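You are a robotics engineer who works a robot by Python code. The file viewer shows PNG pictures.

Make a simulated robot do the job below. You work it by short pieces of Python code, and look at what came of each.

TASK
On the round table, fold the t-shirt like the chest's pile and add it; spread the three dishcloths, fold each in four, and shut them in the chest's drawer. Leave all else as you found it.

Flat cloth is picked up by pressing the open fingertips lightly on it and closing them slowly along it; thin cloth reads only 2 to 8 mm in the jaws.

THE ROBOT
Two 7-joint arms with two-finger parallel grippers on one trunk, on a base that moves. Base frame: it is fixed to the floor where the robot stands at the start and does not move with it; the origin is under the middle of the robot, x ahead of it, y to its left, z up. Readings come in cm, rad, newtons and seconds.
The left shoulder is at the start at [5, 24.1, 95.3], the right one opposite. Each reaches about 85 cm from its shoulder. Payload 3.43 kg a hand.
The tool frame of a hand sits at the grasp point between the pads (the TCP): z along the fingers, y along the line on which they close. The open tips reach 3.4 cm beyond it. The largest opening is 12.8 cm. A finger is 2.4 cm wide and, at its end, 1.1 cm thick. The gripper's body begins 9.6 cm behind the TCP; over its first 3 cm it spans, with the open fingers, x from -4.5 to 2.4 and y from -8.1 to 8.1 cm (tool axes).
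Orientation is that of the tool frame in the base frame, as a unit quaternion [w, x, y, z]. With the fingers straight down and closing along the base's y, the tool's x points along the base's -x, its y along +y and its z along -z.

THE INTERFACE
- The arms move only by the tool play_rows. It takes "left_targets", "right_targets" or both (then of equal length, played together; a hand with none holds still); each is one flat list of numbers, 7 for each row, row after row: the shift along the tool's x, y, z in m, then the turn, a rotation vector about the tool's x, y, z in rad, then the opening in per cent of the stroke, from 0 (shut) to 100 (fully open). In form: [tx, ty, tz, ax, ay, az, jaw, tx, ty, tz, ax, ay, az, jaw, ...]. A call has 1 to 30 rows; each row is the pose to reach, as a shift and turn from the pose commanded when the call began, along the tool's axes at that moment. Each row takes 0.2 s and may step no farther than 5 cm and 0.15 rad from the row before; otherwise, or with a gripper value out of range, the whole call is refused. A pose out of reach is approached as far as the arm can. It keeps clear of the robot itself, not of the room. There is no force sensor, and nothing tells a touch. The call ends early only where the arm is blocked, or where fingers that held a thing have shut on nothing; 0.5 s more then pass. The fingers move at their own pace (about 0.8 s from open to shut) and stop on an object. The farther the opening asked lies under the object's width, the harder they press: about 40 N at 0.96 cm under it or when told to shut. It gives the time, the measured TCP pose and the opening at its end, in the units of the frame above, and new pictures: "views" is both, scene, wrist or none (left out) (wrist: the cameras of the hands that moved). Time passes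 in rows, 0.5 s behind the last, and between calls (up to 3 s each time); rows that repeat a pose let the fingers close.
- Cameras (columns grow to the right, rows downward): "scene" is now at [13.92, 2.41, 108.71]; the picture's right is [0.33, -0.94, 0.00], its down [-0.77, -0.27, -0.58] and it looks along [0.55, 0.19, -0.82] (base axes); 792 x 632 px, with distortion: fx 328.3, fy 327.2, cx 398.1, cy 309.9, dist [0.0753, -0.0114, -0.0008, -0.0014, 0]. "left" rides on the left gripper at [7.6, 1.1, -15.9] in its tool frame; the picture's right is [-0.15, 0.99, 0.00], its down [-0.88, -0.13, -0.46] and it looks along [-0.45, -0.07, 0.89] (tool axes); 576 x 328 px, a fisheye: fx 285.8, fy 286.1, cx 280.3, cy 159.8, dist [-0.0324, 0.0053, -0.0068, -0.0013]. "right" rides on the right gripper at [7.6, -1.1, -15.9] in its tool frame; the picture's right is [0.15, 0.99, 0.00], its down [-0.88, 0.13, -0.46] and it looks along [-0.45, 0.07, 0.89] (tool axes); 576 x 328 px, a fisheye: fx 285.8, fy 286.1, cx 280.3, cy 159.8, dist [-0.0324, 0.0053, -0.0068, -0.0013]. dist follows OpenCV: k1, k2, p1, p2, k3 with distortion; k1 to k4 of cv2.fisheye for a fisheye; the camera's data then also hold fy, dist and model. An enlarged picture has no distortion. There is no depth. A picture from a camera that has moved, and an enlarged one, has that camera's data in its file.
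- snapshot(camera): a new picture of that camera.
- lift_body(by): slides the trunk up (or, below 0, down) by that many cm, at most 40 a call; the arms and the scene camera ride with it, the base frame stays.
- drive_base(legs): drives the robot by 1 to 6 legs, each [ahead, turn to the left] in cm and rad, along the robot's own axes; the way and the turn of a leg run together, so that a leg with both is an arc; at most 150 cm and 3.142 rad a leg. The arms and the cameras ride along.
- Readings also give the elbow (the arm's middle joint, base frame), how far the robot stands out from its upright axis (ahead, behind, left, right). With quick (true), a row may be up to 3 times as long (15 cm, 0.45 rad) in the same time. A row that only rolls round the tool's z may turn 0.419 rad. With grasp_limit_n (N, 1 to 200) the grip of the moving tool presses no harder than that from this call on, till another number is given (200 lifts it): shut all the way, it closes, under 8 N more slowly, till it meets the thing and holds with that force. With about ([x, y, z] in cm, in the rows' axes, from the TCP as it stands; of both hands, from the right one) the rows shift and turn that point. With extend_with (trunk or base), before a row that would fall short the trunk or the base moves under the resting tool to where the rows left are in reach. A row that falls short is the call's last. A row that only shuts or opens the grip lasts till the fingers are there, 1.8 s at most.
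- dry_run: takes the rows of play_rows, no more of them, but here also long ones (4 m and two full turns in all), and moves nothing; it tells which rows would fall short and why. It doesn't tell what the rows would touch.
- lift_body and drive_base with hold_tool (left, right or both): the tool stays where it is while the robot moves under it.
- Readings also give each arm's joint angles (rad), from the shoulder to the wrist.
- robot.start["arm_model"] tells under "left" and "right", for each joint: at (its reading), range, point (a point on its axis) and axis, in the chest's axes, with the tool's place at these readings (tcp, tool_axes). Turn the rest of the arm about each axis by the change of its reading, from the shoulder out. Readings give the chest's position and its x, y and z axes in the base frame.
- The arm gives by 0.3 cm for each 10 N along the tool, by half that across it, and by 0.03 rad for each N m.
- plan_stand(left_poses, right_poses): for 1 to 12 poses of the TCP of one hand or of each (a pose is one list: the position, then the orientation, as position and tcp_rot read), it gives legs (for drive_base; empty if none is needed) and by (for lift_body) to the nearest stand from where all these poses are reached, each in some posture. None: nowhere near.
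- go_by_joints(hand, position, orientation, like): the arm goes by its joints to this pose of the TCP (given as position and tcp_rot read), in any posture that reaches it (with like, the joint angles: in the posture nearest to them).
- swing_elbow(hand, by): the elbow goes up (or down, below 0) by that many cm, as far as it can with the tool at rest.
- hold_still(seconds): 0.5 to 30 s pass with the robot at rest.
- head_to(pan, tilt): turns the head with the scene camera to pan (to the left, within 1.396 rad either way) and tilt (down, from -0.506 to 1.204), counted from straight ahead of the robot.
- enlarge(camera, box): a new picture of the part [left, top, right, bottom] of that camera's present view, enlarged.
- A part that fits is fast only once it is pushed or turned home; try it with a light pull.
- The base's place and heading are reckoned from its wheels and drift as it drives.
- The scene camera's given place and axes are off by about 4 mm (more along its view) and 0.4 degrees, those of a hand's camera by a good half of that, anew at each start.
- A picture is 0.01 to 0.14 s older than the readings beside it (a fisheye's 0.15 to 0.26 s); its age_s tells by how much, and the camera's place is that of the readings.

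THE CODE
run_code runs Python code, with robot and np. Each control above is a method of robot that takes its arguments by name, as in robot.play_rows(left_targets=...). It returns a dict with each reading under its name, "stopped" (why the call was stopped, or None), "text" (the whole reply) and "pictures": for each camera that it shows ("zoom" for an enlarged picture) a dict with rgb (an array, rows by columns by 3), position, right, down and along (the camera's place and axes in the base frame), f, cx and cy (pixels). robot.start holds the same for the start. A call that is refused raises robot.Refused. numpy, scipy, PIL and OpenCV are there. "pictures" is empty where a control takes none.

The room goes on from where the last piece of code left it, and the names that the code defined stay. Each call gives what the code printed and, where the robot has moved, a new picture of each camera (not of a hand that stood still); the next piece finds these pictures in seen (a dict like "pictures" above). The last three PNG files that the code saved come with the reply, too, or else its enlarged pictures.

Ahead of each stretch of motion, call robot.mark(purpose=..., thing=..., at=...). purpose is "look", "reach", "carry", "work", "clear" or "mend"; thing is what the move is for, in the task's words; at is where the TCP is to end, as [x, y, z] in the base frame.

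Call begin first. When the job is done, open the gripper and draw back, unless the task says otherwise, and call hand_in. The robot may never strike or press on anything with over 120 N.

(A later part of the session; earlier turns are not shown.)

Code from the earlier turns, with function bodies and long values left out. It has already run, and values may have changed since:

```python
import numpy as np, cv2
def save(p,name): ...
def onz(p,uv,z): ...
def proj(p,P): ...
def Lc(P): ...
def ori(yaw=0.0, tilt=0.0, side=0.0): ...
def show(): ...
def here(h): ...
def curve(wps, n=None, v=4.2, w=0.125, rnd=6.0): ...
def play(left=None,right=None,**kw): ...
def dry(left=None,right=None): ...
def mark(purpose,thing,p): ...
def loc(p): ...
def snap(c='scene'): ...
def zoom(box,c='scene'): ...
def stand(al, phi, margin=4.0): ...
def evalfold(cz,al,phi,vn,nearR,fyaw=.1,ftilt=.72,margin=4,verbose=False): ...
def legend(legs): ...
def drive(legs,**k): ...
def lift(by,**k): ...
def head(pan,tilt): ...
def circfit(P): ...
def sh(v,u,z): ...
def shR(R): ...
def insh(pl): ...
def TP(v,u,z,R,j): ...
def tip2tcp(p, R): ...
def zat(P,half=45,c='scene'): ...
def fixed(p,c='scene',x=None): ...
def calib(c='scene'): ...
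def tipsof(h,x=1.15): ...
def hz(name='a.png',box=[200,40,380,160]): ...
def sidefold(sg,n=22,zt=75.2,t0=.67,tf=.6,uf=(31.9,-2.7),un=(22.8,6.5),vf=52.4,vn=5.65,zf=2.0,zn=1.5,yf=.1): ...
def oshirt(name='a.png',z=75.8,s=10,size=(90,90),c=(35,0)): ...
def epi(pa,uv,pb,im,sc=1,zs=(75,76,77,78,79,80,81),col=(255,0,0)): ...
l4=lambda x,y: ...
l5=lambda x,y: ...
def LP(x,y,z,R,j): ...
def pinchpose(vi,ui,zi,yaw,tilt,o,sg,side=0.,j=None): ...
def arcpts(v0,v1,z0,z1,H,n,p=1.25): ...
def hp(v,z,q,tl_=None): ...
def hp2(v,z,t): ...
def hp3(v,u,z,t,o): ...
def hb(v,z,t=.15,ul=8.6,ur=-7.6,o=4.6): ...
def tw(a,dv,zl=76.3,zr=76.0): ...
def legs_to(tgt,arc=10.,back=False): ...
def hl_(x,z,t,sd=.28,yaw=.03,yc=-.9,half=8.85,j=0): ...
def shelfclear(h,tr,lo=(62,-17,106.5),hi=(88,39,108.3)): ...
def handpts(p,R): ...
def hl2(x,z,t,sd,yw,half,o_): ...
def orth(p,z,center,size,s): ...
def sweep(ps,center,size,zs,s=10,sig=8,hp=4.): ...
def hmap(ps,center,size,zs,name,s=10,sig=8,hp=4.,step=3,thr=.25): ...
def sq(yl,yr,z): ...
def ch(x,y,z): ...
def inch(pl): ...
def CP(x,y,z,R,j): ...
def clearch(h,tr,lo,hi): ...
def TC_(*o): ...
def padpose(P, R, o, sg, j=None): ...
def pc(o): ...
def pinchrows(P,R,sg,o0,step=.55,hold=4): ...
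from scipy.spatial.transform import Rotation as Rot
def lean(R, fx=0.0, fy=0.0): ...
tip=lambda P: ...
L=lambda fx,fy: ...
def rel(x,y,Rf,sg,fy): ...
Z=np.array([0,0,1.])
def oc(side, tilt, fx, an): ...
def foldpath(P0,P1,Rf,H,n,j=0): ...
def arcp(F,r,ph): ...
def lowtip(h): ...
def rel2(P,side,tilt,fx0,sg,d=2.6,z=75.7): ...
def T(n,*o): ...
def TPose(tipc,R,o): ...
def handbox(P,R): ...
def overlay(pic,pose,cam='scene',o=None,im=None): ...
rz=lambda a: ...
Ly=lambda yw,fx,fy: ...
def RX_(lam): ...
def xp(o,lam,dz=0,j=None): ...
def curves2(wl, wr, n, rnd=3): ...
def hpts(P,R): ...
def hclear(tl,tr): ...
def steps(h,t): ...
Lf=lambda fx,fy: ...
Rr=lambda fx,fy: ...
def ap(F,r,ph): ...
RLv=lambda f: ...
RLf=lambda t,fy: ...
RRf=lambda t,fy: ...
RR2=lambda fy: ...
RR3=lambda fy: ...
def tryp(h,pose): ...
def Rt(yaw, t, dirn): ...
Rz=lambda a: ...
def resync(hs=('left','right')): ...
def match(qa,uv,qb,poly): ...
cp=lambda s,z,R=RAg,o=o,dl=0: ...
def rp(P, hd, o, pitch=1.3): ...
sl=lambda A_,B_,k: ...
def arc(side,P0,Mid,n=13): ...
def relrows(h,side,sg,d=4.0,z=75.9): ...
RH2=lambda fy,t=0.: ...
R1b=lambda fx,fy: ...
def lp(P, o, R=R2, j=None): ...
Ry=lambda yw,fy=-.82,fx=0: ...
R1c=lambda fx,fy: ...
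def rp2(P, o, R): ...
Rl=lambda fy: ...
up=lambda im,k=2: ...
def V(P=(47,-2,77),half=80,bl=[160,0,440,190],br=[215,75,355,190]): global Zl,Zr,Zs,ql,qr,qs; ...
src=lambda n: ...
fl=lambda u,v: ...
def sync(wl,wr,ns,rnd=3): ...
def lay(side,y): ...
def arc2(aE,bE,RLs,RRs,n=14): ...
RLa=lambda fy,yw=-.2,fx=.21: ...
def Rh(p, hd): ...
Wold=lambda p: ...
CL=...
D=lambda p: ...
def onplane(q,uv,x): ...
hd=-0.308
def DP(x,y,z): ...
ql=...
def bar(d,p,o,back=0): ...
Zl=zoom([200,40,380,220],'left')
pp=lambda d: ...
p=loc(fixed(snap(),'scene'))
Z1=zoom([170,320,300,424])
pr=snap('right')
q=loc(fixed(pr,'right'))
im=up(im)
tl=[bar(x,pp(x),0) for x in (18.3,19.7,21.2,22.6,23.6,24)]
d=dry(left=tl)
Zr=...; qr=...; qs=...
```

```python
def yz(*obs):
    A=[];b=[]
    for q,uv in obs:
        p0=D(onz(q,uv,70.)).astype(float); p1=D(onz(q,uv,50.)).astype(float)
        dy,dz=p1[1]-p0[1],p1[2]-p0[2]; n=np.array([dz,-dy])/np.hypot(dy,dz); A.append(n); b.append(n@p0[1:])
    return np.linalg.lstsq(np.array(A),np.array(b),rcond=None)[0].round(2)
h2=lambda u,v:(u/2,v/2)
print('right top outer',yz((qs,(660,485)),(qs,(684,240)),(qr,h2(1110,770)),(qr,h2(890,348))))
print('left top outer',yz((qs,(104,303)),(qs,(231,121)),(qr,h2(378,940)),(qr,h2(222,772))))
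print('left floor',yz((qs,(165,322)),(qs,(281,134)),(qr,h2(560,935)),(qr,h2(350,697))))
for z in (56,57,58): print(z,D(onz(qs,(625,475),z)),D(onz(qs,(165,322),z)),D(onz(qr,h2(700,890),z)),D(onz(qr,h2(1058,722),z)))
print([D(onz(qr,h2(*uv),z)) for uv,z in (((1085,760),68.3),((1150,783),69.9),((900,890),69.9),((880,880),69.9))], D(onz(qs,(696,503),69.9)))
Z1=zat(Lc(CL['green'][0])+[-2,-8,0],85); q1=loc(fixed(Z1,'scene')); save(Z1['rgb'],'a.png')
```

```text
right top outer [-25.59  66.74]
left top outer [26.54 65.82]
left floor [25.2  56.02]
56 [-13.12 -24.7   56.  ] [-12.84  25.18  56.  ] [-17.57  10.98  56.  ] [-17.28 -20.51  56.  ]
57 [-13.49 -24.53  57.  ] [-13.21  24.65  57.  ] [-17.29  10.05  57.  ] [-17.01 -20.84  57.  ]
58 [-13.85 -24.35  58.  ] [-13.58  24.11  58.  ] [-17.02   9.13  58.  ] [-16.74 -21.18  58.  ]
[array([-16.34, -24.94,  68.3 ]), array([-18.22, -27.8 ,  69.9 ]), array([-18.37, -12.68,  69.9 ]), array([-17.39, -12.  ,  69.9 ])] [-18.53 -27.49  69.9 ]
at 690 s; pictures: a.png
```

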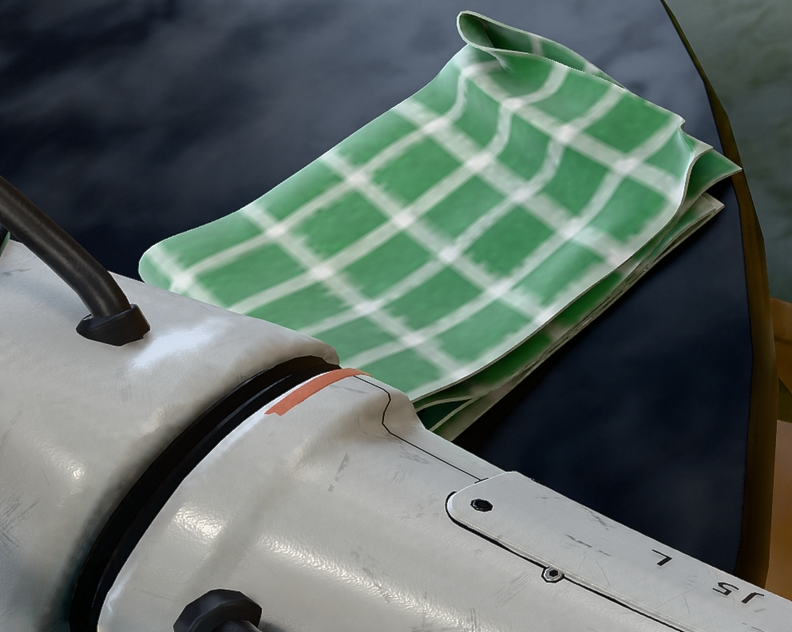

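```python
A_,B_=[Lc(p) for p in CL['green']]; yw=np.arctan2(*(B_-A_)[1::-1]); Rg=ori(yw,0); M=(A_+B_)/2; print(yw,M)
pe=pp(24)
tl=[bar(24,pe,2.2),bar(24,pe,3.2,back=.3)]
tl+=curve([tl[-1],bar(24,pe,3.4,back=6),TPose((33,12,77),Rh(.3,-.1),4.2),TPose((41,28,84.5),lean(ori(-1.1,0),.1,.05),5.2),TPose(M-Rg[:,1]*1.3+Z*6.5,Rg,5.6)],v=4.0,rnd=3)
print(len(tl),steps('left',tl)); d=dry(left=tl); print(np.array([D(tip(p)) for p in tl]).round(1))
if 'every row' in d['text']:
    mark('reach','green dishcloth',tl[-1][0]); r=play(left=tl); show()
    V(M-[2,4,0],75,bl=[150,0,420,240])
```

```text
-0.5941615928899155 [51.063 47.784 75.   ]
18 (np.float64(3.89), 0.118)
every row is in reach
[[-23.3   0.   60.6]
 [-23.4  -0.   60.9]
 [-24.4   0.   63. ]
 [-25.6   0.3  66.5]
 [-25.6   1.5  70.2]
 [-25.5   2.9  73.8]
 [-25.4   4.6  77. ]
 [-24.8   8.   78.6]
 [-24.3  11.4  80.1]
 [-23.8  14.9  81.6]
 [-23.2  18.4  83. ]
 [-22.7  21.9  84.2]
 [-22.1  25.5  83.9]
 [-21.6  29.2  83.4]
 [-21.   32.9  82.9]
 [-20.4  36.6  82.3]
 [-19.8  40.2  81.8]
 [-19.5  42.4  81.5]]
left loc [50.411 46.746 84.94 ] err [0.076 0.039 0.04 ] rerr 0.008 open 5.45 q [1.574, 1.091, -1.709, 1.307, 1.611, -1.447, -0.387] elb [ 21.012  51.011 112.4  ]
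right loc [ 38.05  -28.759  94.37 ] err [-0.03 -0.01  0.01] rerr 0.002 open 3.59 q [1.587, 1.292, -1.401, 2.178, 1.663, -1.578, -1.3] elb [ 15.638 -53.041 113.1  ]
t 694.6 rob [-11.97   25.28   -0.009] chest z 112.57 out [56.0, 28.0, 57.0, 60.0]
at 695 s; pictures: scene, left, a.png, b.png, c.png
```

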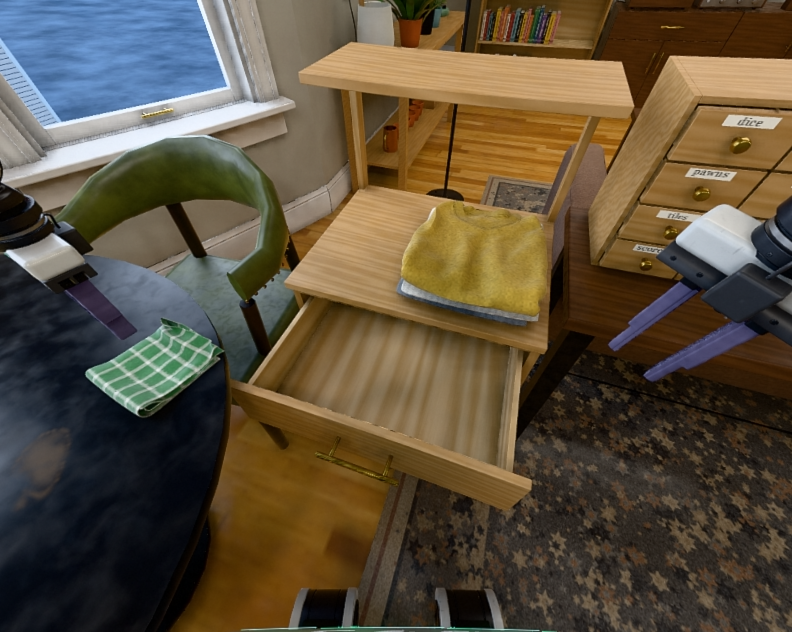

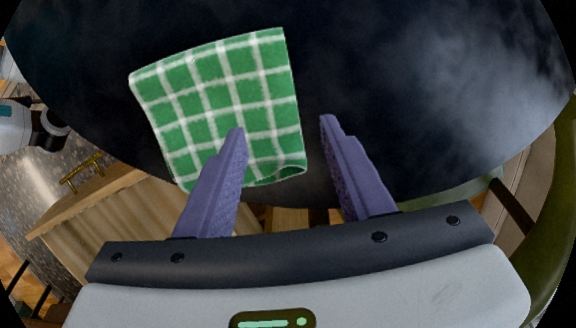

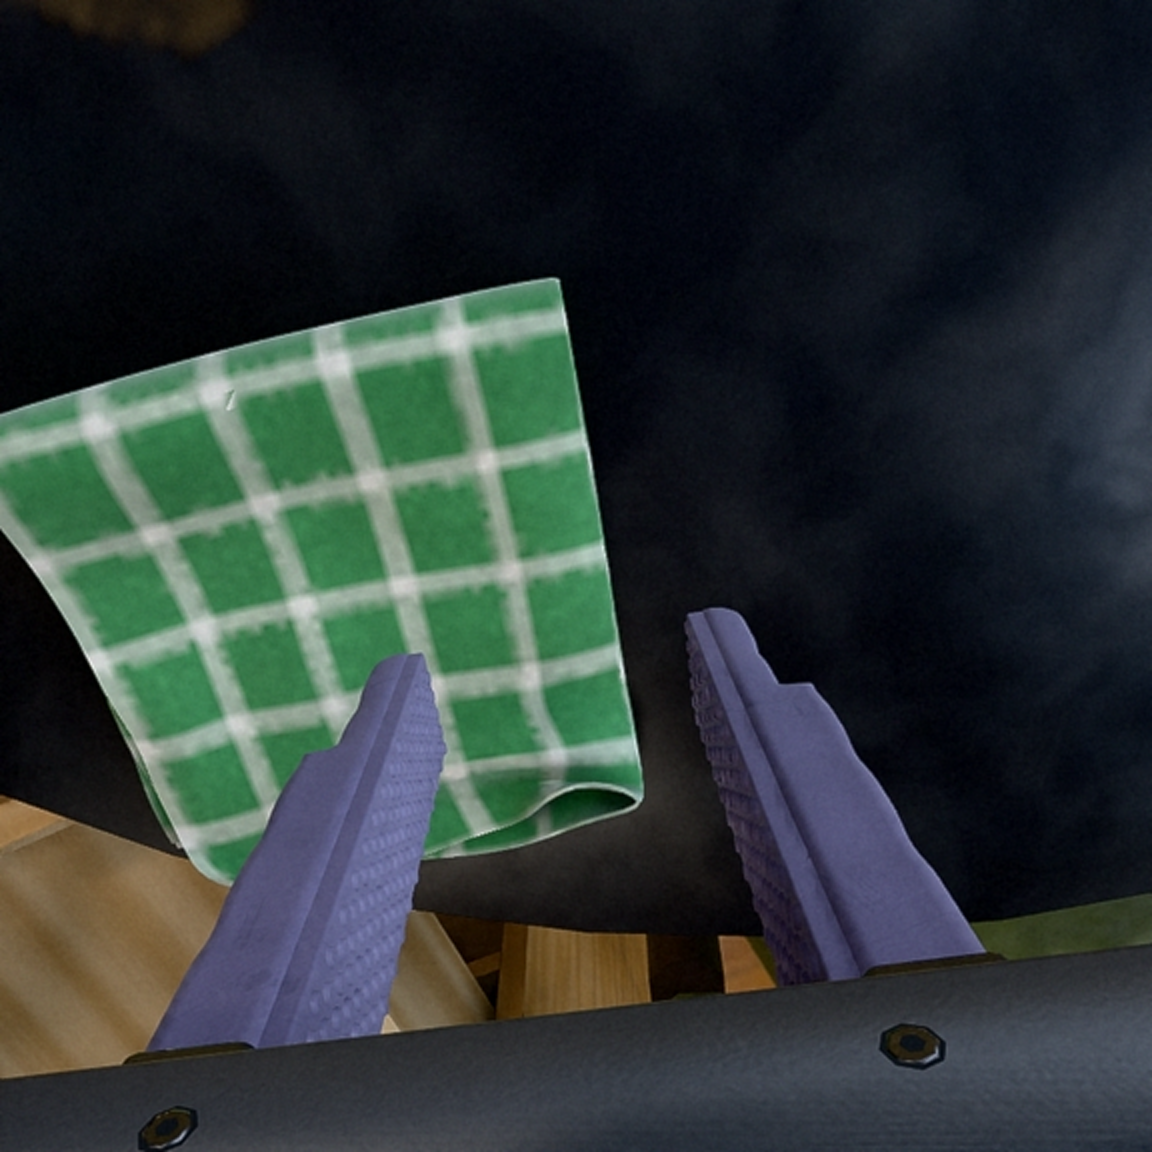

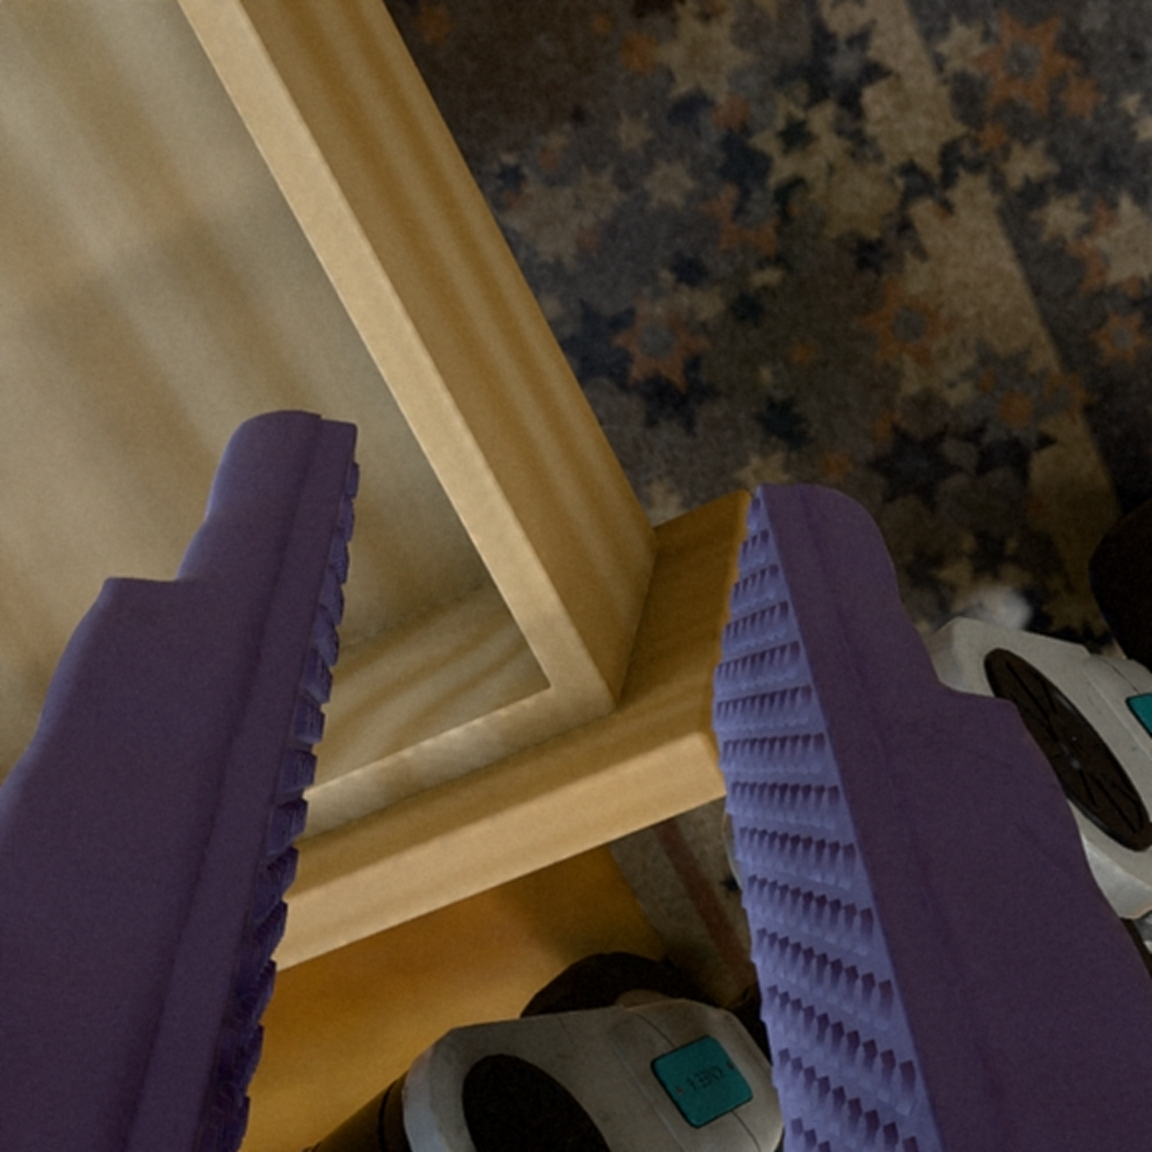

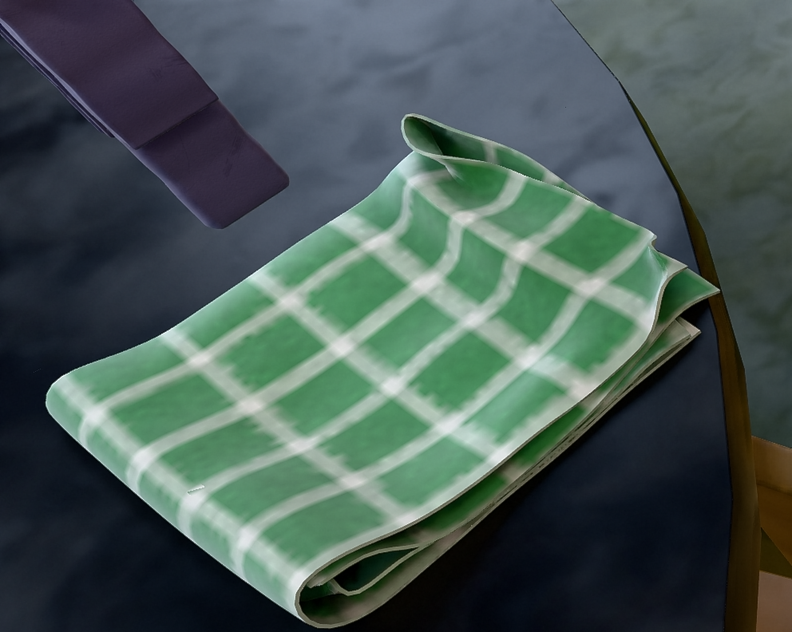

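```python
def e1pinch(K_,E_,along,bite=4.0,o=5.6,zi=75.17,ln=.05):
    u=(E_-K_)*[1,1,0]; u/=np.linalg.norm(u); yw=np.arctan2(u[1],u[0]); R0=ori(yw,0); n=R0[:,1]
    Pi=K_+u*along-n*bite; Pi[2]=zi
    Rl=lambda a:R0@Rot.from_rotvec([a,0,0]).as_matrix()
    rows=[padpose(Pi+Z*3.5,Rl(ln/2),o,-1),padpose(Pi+Z*1.2,Rl(ln),o,-1),padpose(Pi+Z*.2,Rl(ln),o,-1),padpose(Pi,Rl(ln),o,-1)]
    n_=int(np.ceil((o-1.5)/.55))
    for oo in np.linspace(o,1.5,n_+1)[1:]: rows.append(padpose(Pi,Rl(min(ln*o/oo,.1)),oo,-1))
    rows+=[padpose(Pi,Rl(.1),oo,-1,0) for oo in (1.0,.7,.6,.6)]
    print('yaw',round(yw,3),'Pi',Pi.round(2),'outer z',[round((p+R@[0,max(j*.064,.3),3.4])[2],2) for p,R,j in rows[3:]])
    return rows
K_=onz(ql,(279.5,140),75.7); E_=onz(ql,(312,330),75.6); print(K_,E_,onz(ql,(320.5,401),76.8))
tl=e1pinch(K_,E_,6.9); print(steps('left',tl)); d=dry(left=tl)
save(up(overlay(Zl,tl[3],'left')),'a.png')
```

```text
[44.715 51.948 75.7  ] [52.793 46.946 75.6  ] [55.933 44.764 76.8  ]
yaw -0.554 Pi [48.47 44.91 75.17] outer z [np.float64(74.89), np.float64(74.89), np.float64(74.89), np.float64(74.89), np.float64(74.89), np.float64(74.89), np.float64(74.92), np.float64(74.97), np.float64(75.02), np.float64(75.09), np.float64(75.11), np.float64(75.11), np.float64(75.11)]
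(np.float64(2.99), 0.047)
every row is in reach
at 695 s; pictures: scene, a.png
```

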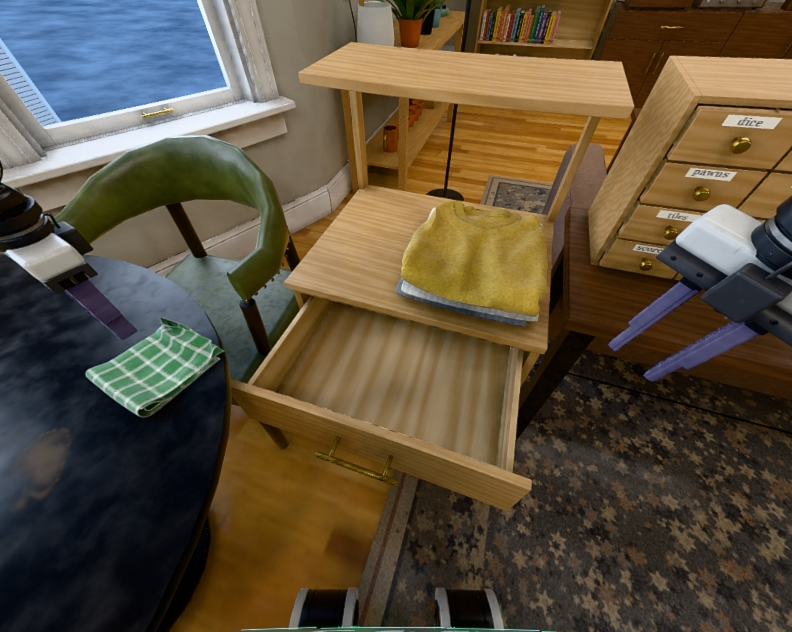

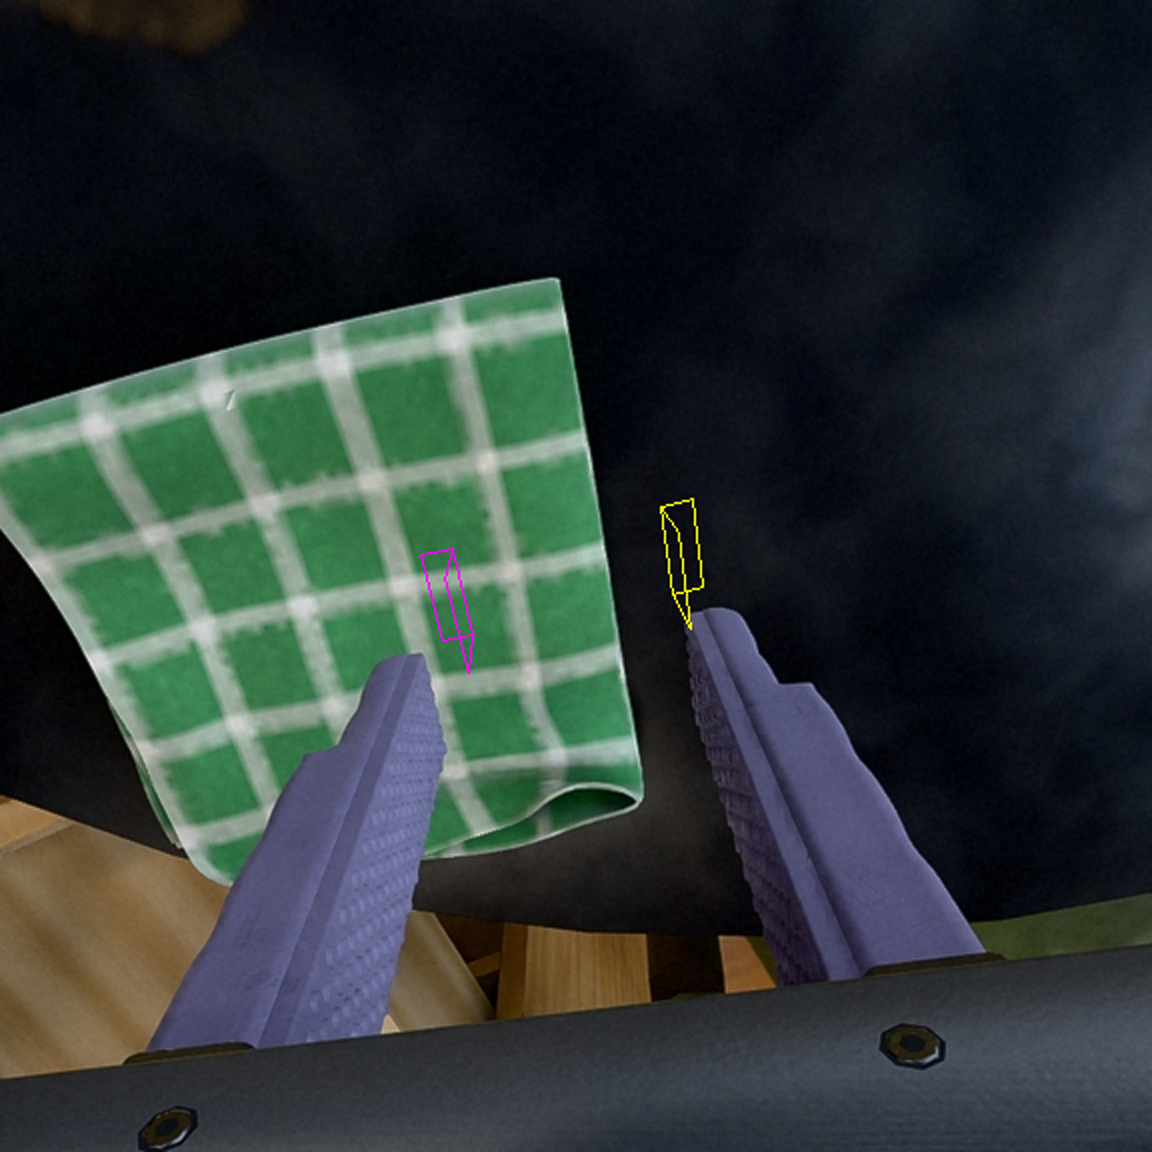

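```python
tl=e1pinch(K_,E_,6.9,zi=75.14,ln=.055)
mark('reach','green dishcloth',tl[-1][0]); r=play(left=tl); show()
V(M-[2,4,0],75,bl=[180,20,380,220])
```

```text
yaw -0.554 Pi [48.47 44.91 75.14] outer z [np.float64(74.83), np.float64(74.83), np.float64(74.83), np.float64(74.83), np.float64(74.83), np.float64(74.84), np.float64(74.89), np.float64(74.94), np.float64(74.99), np.float64(75.06), np.float64(75.08), np.float64(75.08), np.float64(75.08)]
left loc [48.953 45.482 78.68 ] err [0.142 0.025 0.187] rerr 0.005 open 0.78 q [1.421, 1.073, -1.689, 1.255, 1.67, -1.347, -0.389] elb [ 21.304  50.714 109.9  ]
right loc [ 38.011 -28.779  94.36 ] err [-0.06  -0.031  0.   ] rerr 0.002 open 3.59 q [1.587, 1.292, -1.401, 2.178, 1.663, -1.578, -1.3] elb [ 15.628 -53.041 113.1  ]
t 697.9 rob [-11.96   25.28   -0.009] chest z 112.57 out [55.0, 28.0, 56.0, 60.0]
at 698 s; pictures: scene, left, a.png, b.png, c.png
```

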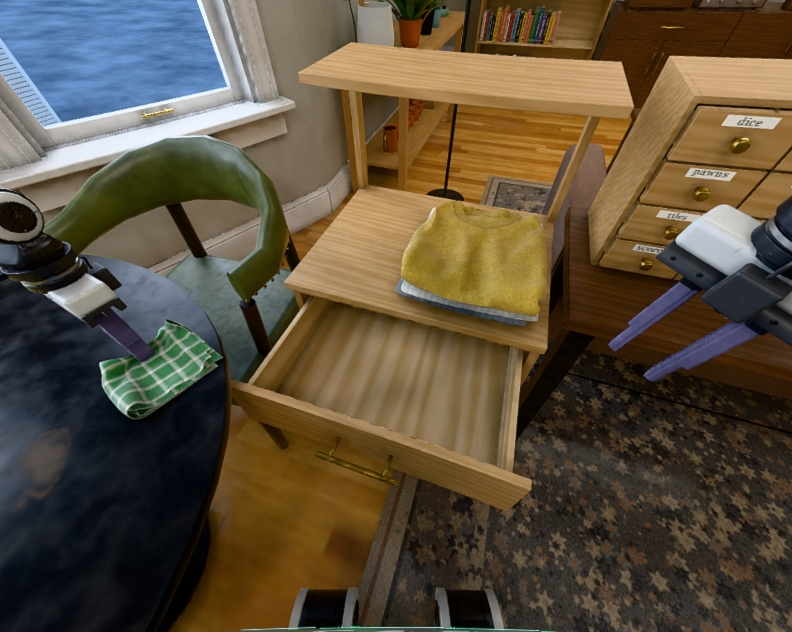

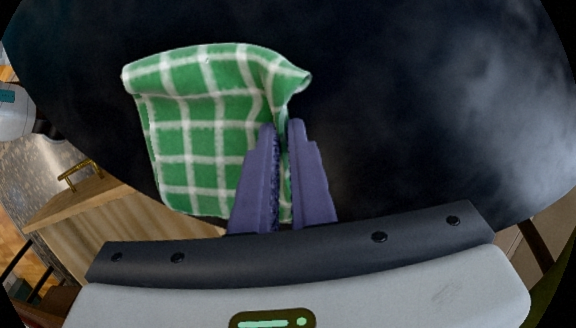

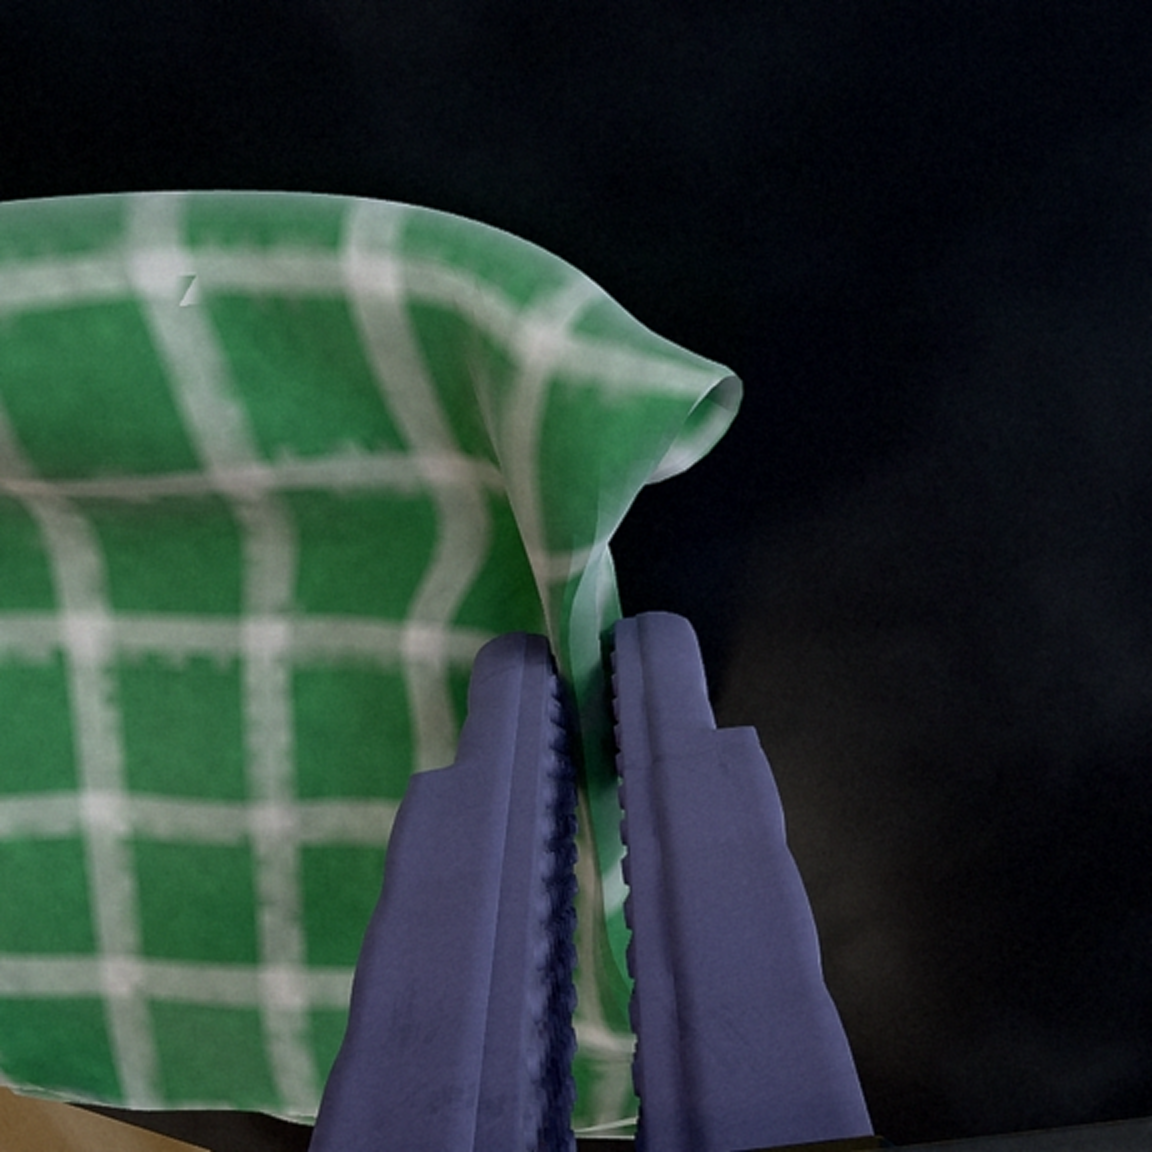

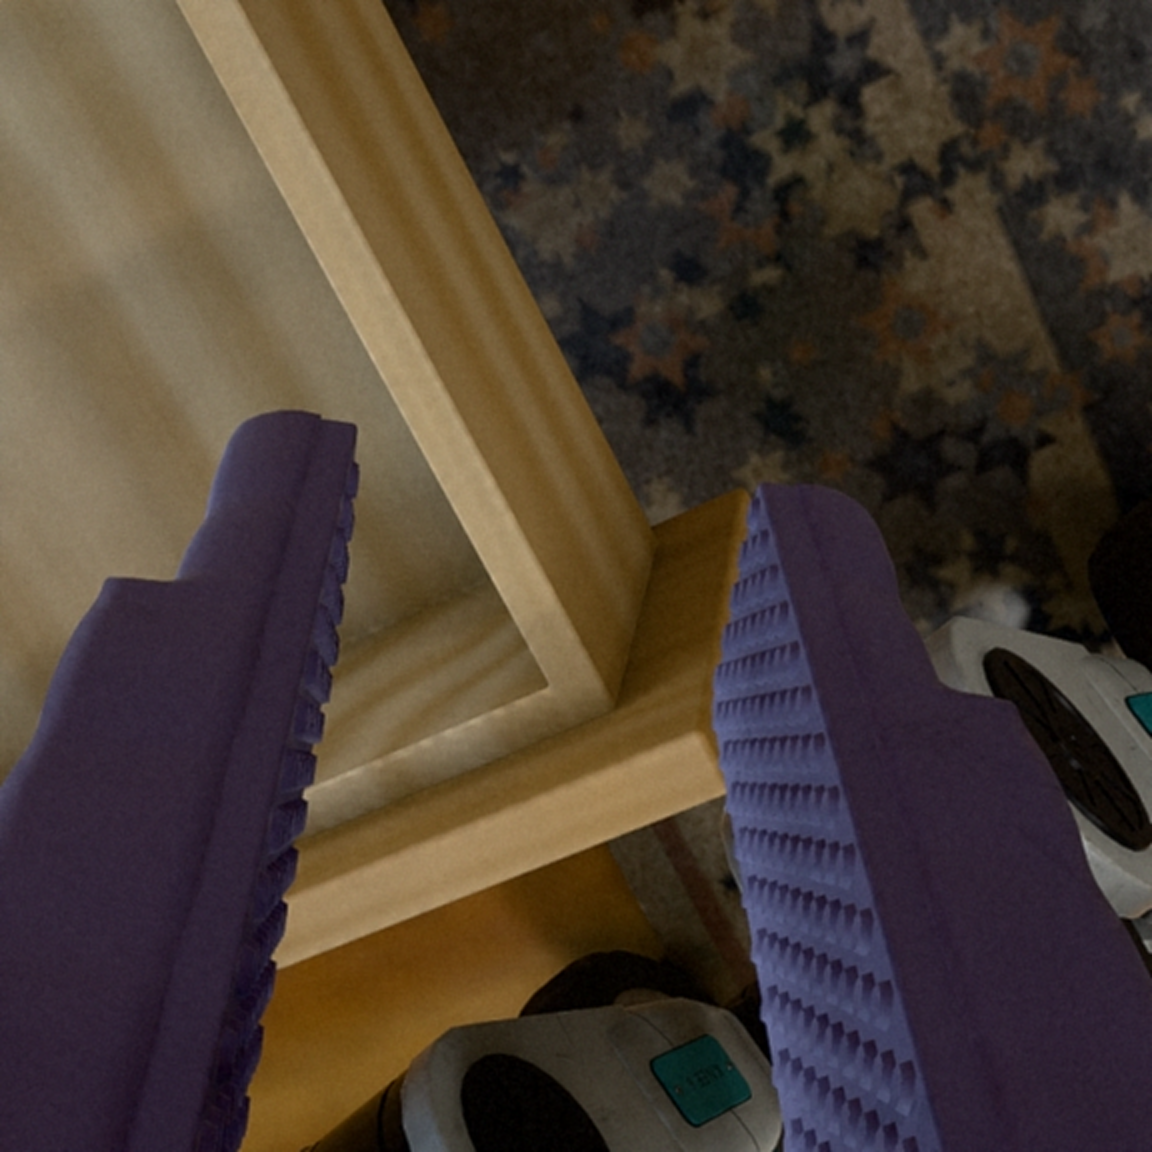

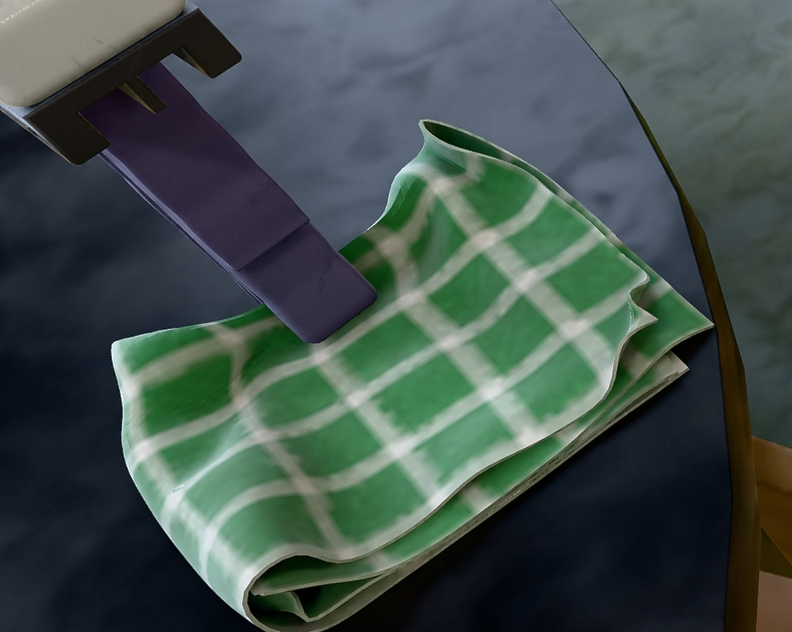

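```python
def liftrows(h=7.5):
    p,R,_=here('left'); t0=tip(here('left')); yw=np.arctan2(-R[1,0],-R[0,0]); R0=ori(yw,0); n=R0[:,1]
    return [TPose(t0+Z*z-n*(10.5-np.sqrt(max(10.5**2-z*z,0)))*.6,sl(R,R0,min(1,z/5)),0) for z in (.8,2.2,4,6,h)]
tl=liftrows(); mark('carry','green dishcloth',tl[-1][0]); r=play(left=tl); show()
V(M-[3,5,-4],75,bl=[160,0,400,240])
```

```text
left loc [47.66  43.571 86.   ] err [ 0.023  0.01  -0.01 ] rerr 0.002 open 0.76 q [1.593, 1.168, -1.693, 1.529, 1.585, -1.47, -0.197] elb [ 18.991  52.193 112.6  ]
right loc [ 38.05  -28.759  94.37 ] err [-0.02 -0.01  0.01] rerr 0.000 open 3.59 q [1.588, 1.29, -1.401, 2.176, 1.665, -1.58, -1.3] elb [ 15.638 -53.041 113.   ]
t 699.4 rob [-11.96   25.28   -0.009] chest z 112.52 out [53.0, 28.0, 58.0, 60.0]
at 699 s; pictures: scene, left, a.png, b.png, c.png
```

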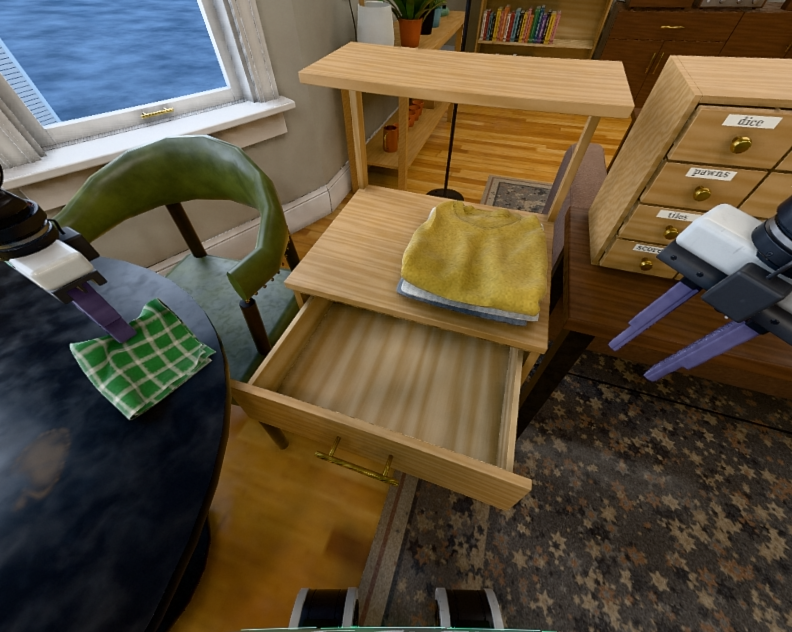

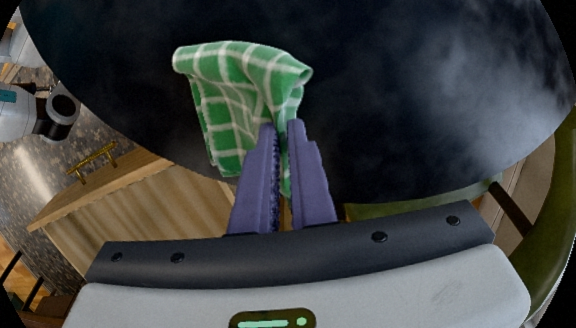

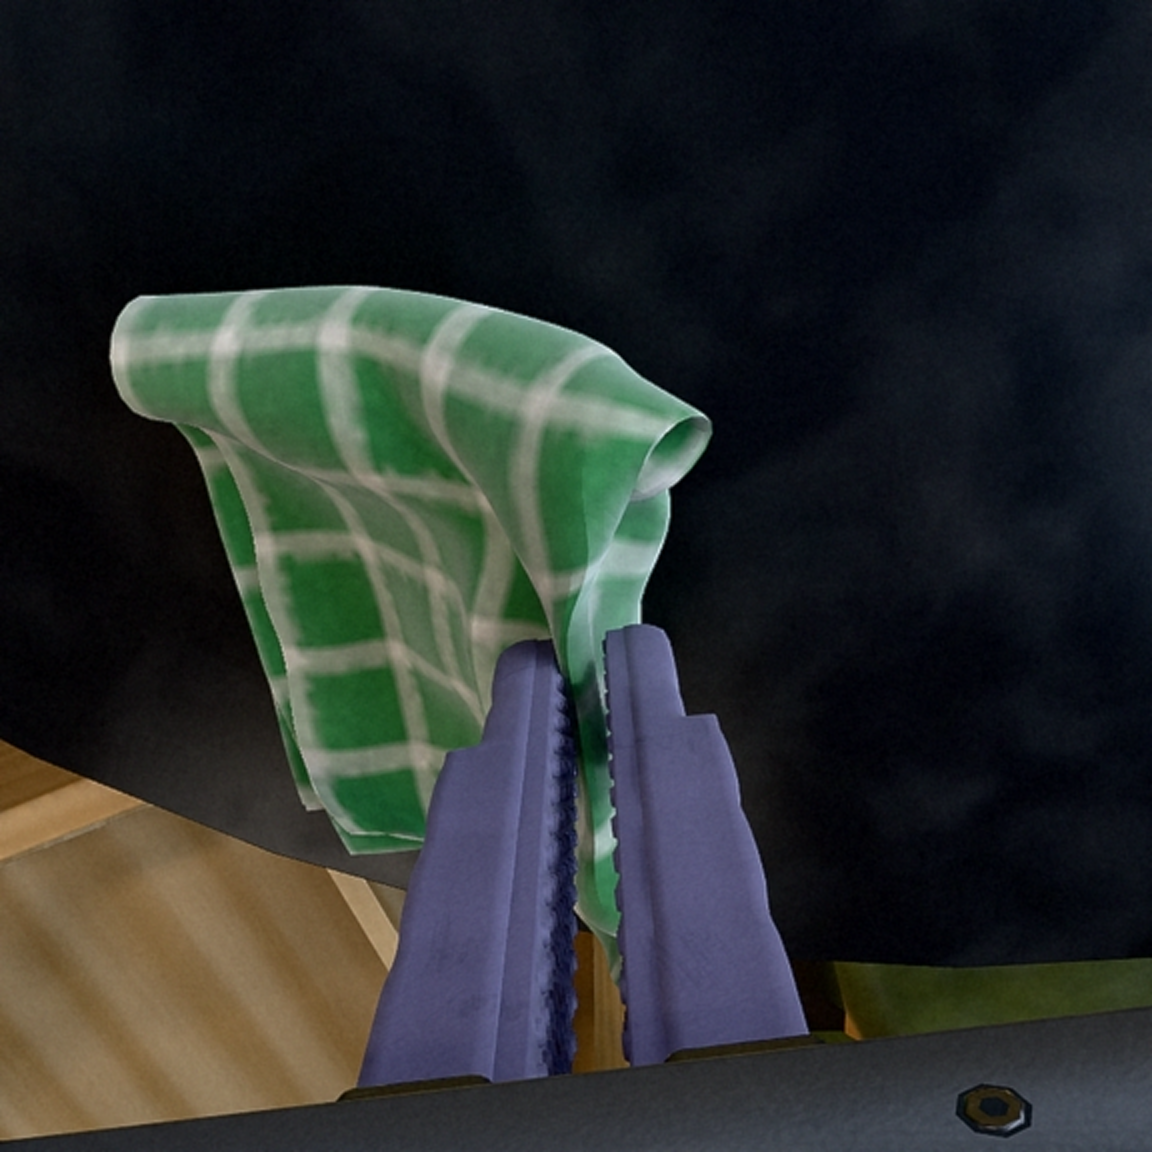

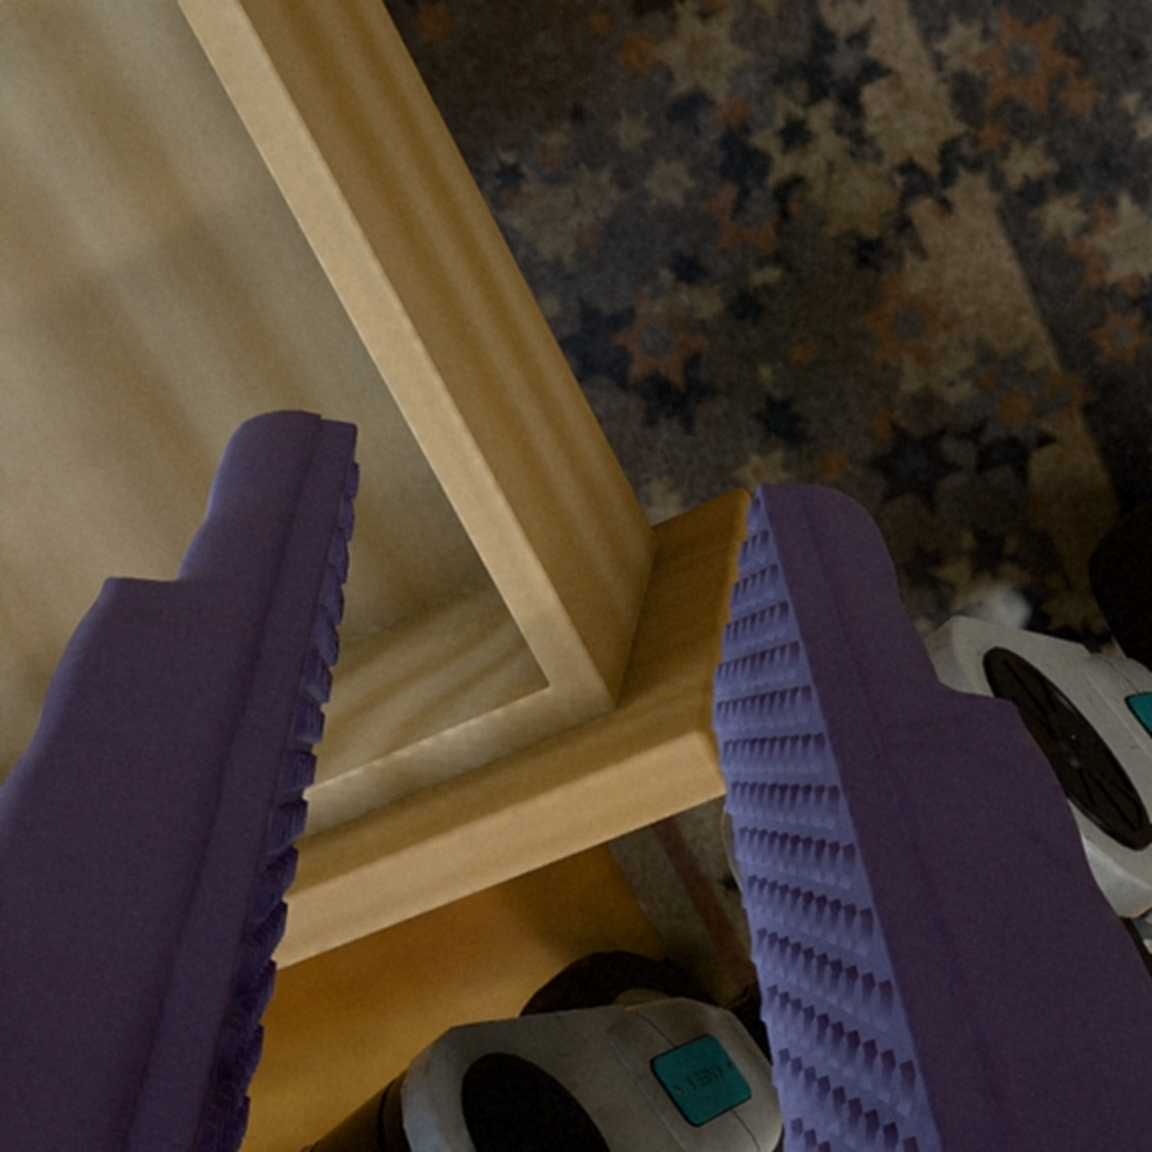

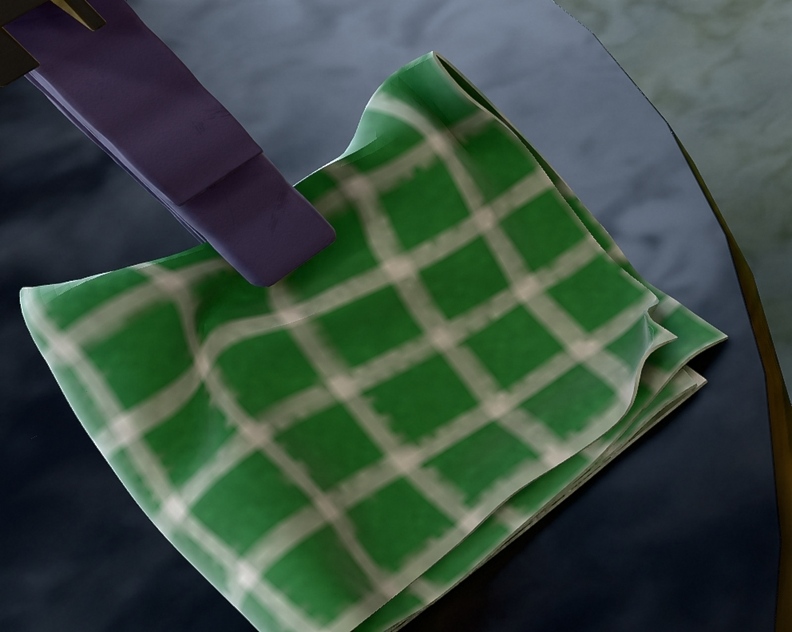

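```python
def RD_(fy=0,fx=0,yw=0): return Rz(hd)@lean(ori(yw,0),fx,fy)
XD=-6.4
wl=[here('left'),TPose(tip(here('left'))+[-.8,-2,6.3],ori(-.5,0),0),TPose(DP(-10,20,88.5),RD_(-.08,0,-.05),0),TPose(DP(XD,2,84),RD_(-.15,.03),0),TPose(DP(XD,-15,75),RD_(-.25,.03),0),TPose(DP(XD,-19.5,71),RD_(-.28,.03),0)]
tl=curve(wl,v=3.4,rnd=4)
hc=hclear(tl,[here('right')]*len(tl)); print(len(tl),steps('left',tl),min(hc)); d=dry(left=tl); print(np.array([D(tip(p)) for p in tl]).round(1)[::2])
if 'every row' in d['text'] and min(hc)>3:
    mark('carry','green dishcloth',tl[-1][0]); r=play(left=tl); show()
    V(DP(XD,-17,62),80,bl=[130,0,430,260],br=[120,30,300,210])
```

```text
22 (np.float64(3.35), 0.028) 9.5
every row is in reach
[[-21.1  38.   84.2]
 [-20.3  35.1  88.7]
 [-16.5  29.5  88.7]
 [-12.7  23.9  88.5]
 [ -9.6  18.1  88. ]
 [ -8.3  11.6  86.4]
 [ -7.    5.2  84.8]
 [ -6.4  -1.   82.4]
 [ -6.4  -7.   79.2]
 [ -6.4 -13.   76. ]
 [ -6.4 -18.3  72.1]]
left loc [ 44.189 -15.293  74.24 ] err [-0.05  -0.011 -0.026] rerr 0.005 open 0.76 q [1.292, -0.147, -1.714, 1.052, 1.536, -1.114, 0.873] elb [ 34.199  18.019 103.9  ]
right loc [ 38.04  -28.759  94.36 ] err [-0.03 -0.    0.  ] rerr 0.000 open 3.59 q [1.587, 1.29, -1.401, 2.178, 1.663, -1.578, -1.3] elb [ 15.638 -53.051 113.1  ]
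t 704.3 rob [-11.96   25.29   -0.009] chest z 112.57 out [50.0, 28.0, 30.0, 60.0]
at 704 s; pictures: scene, left, a.png, b.png, c.png
```

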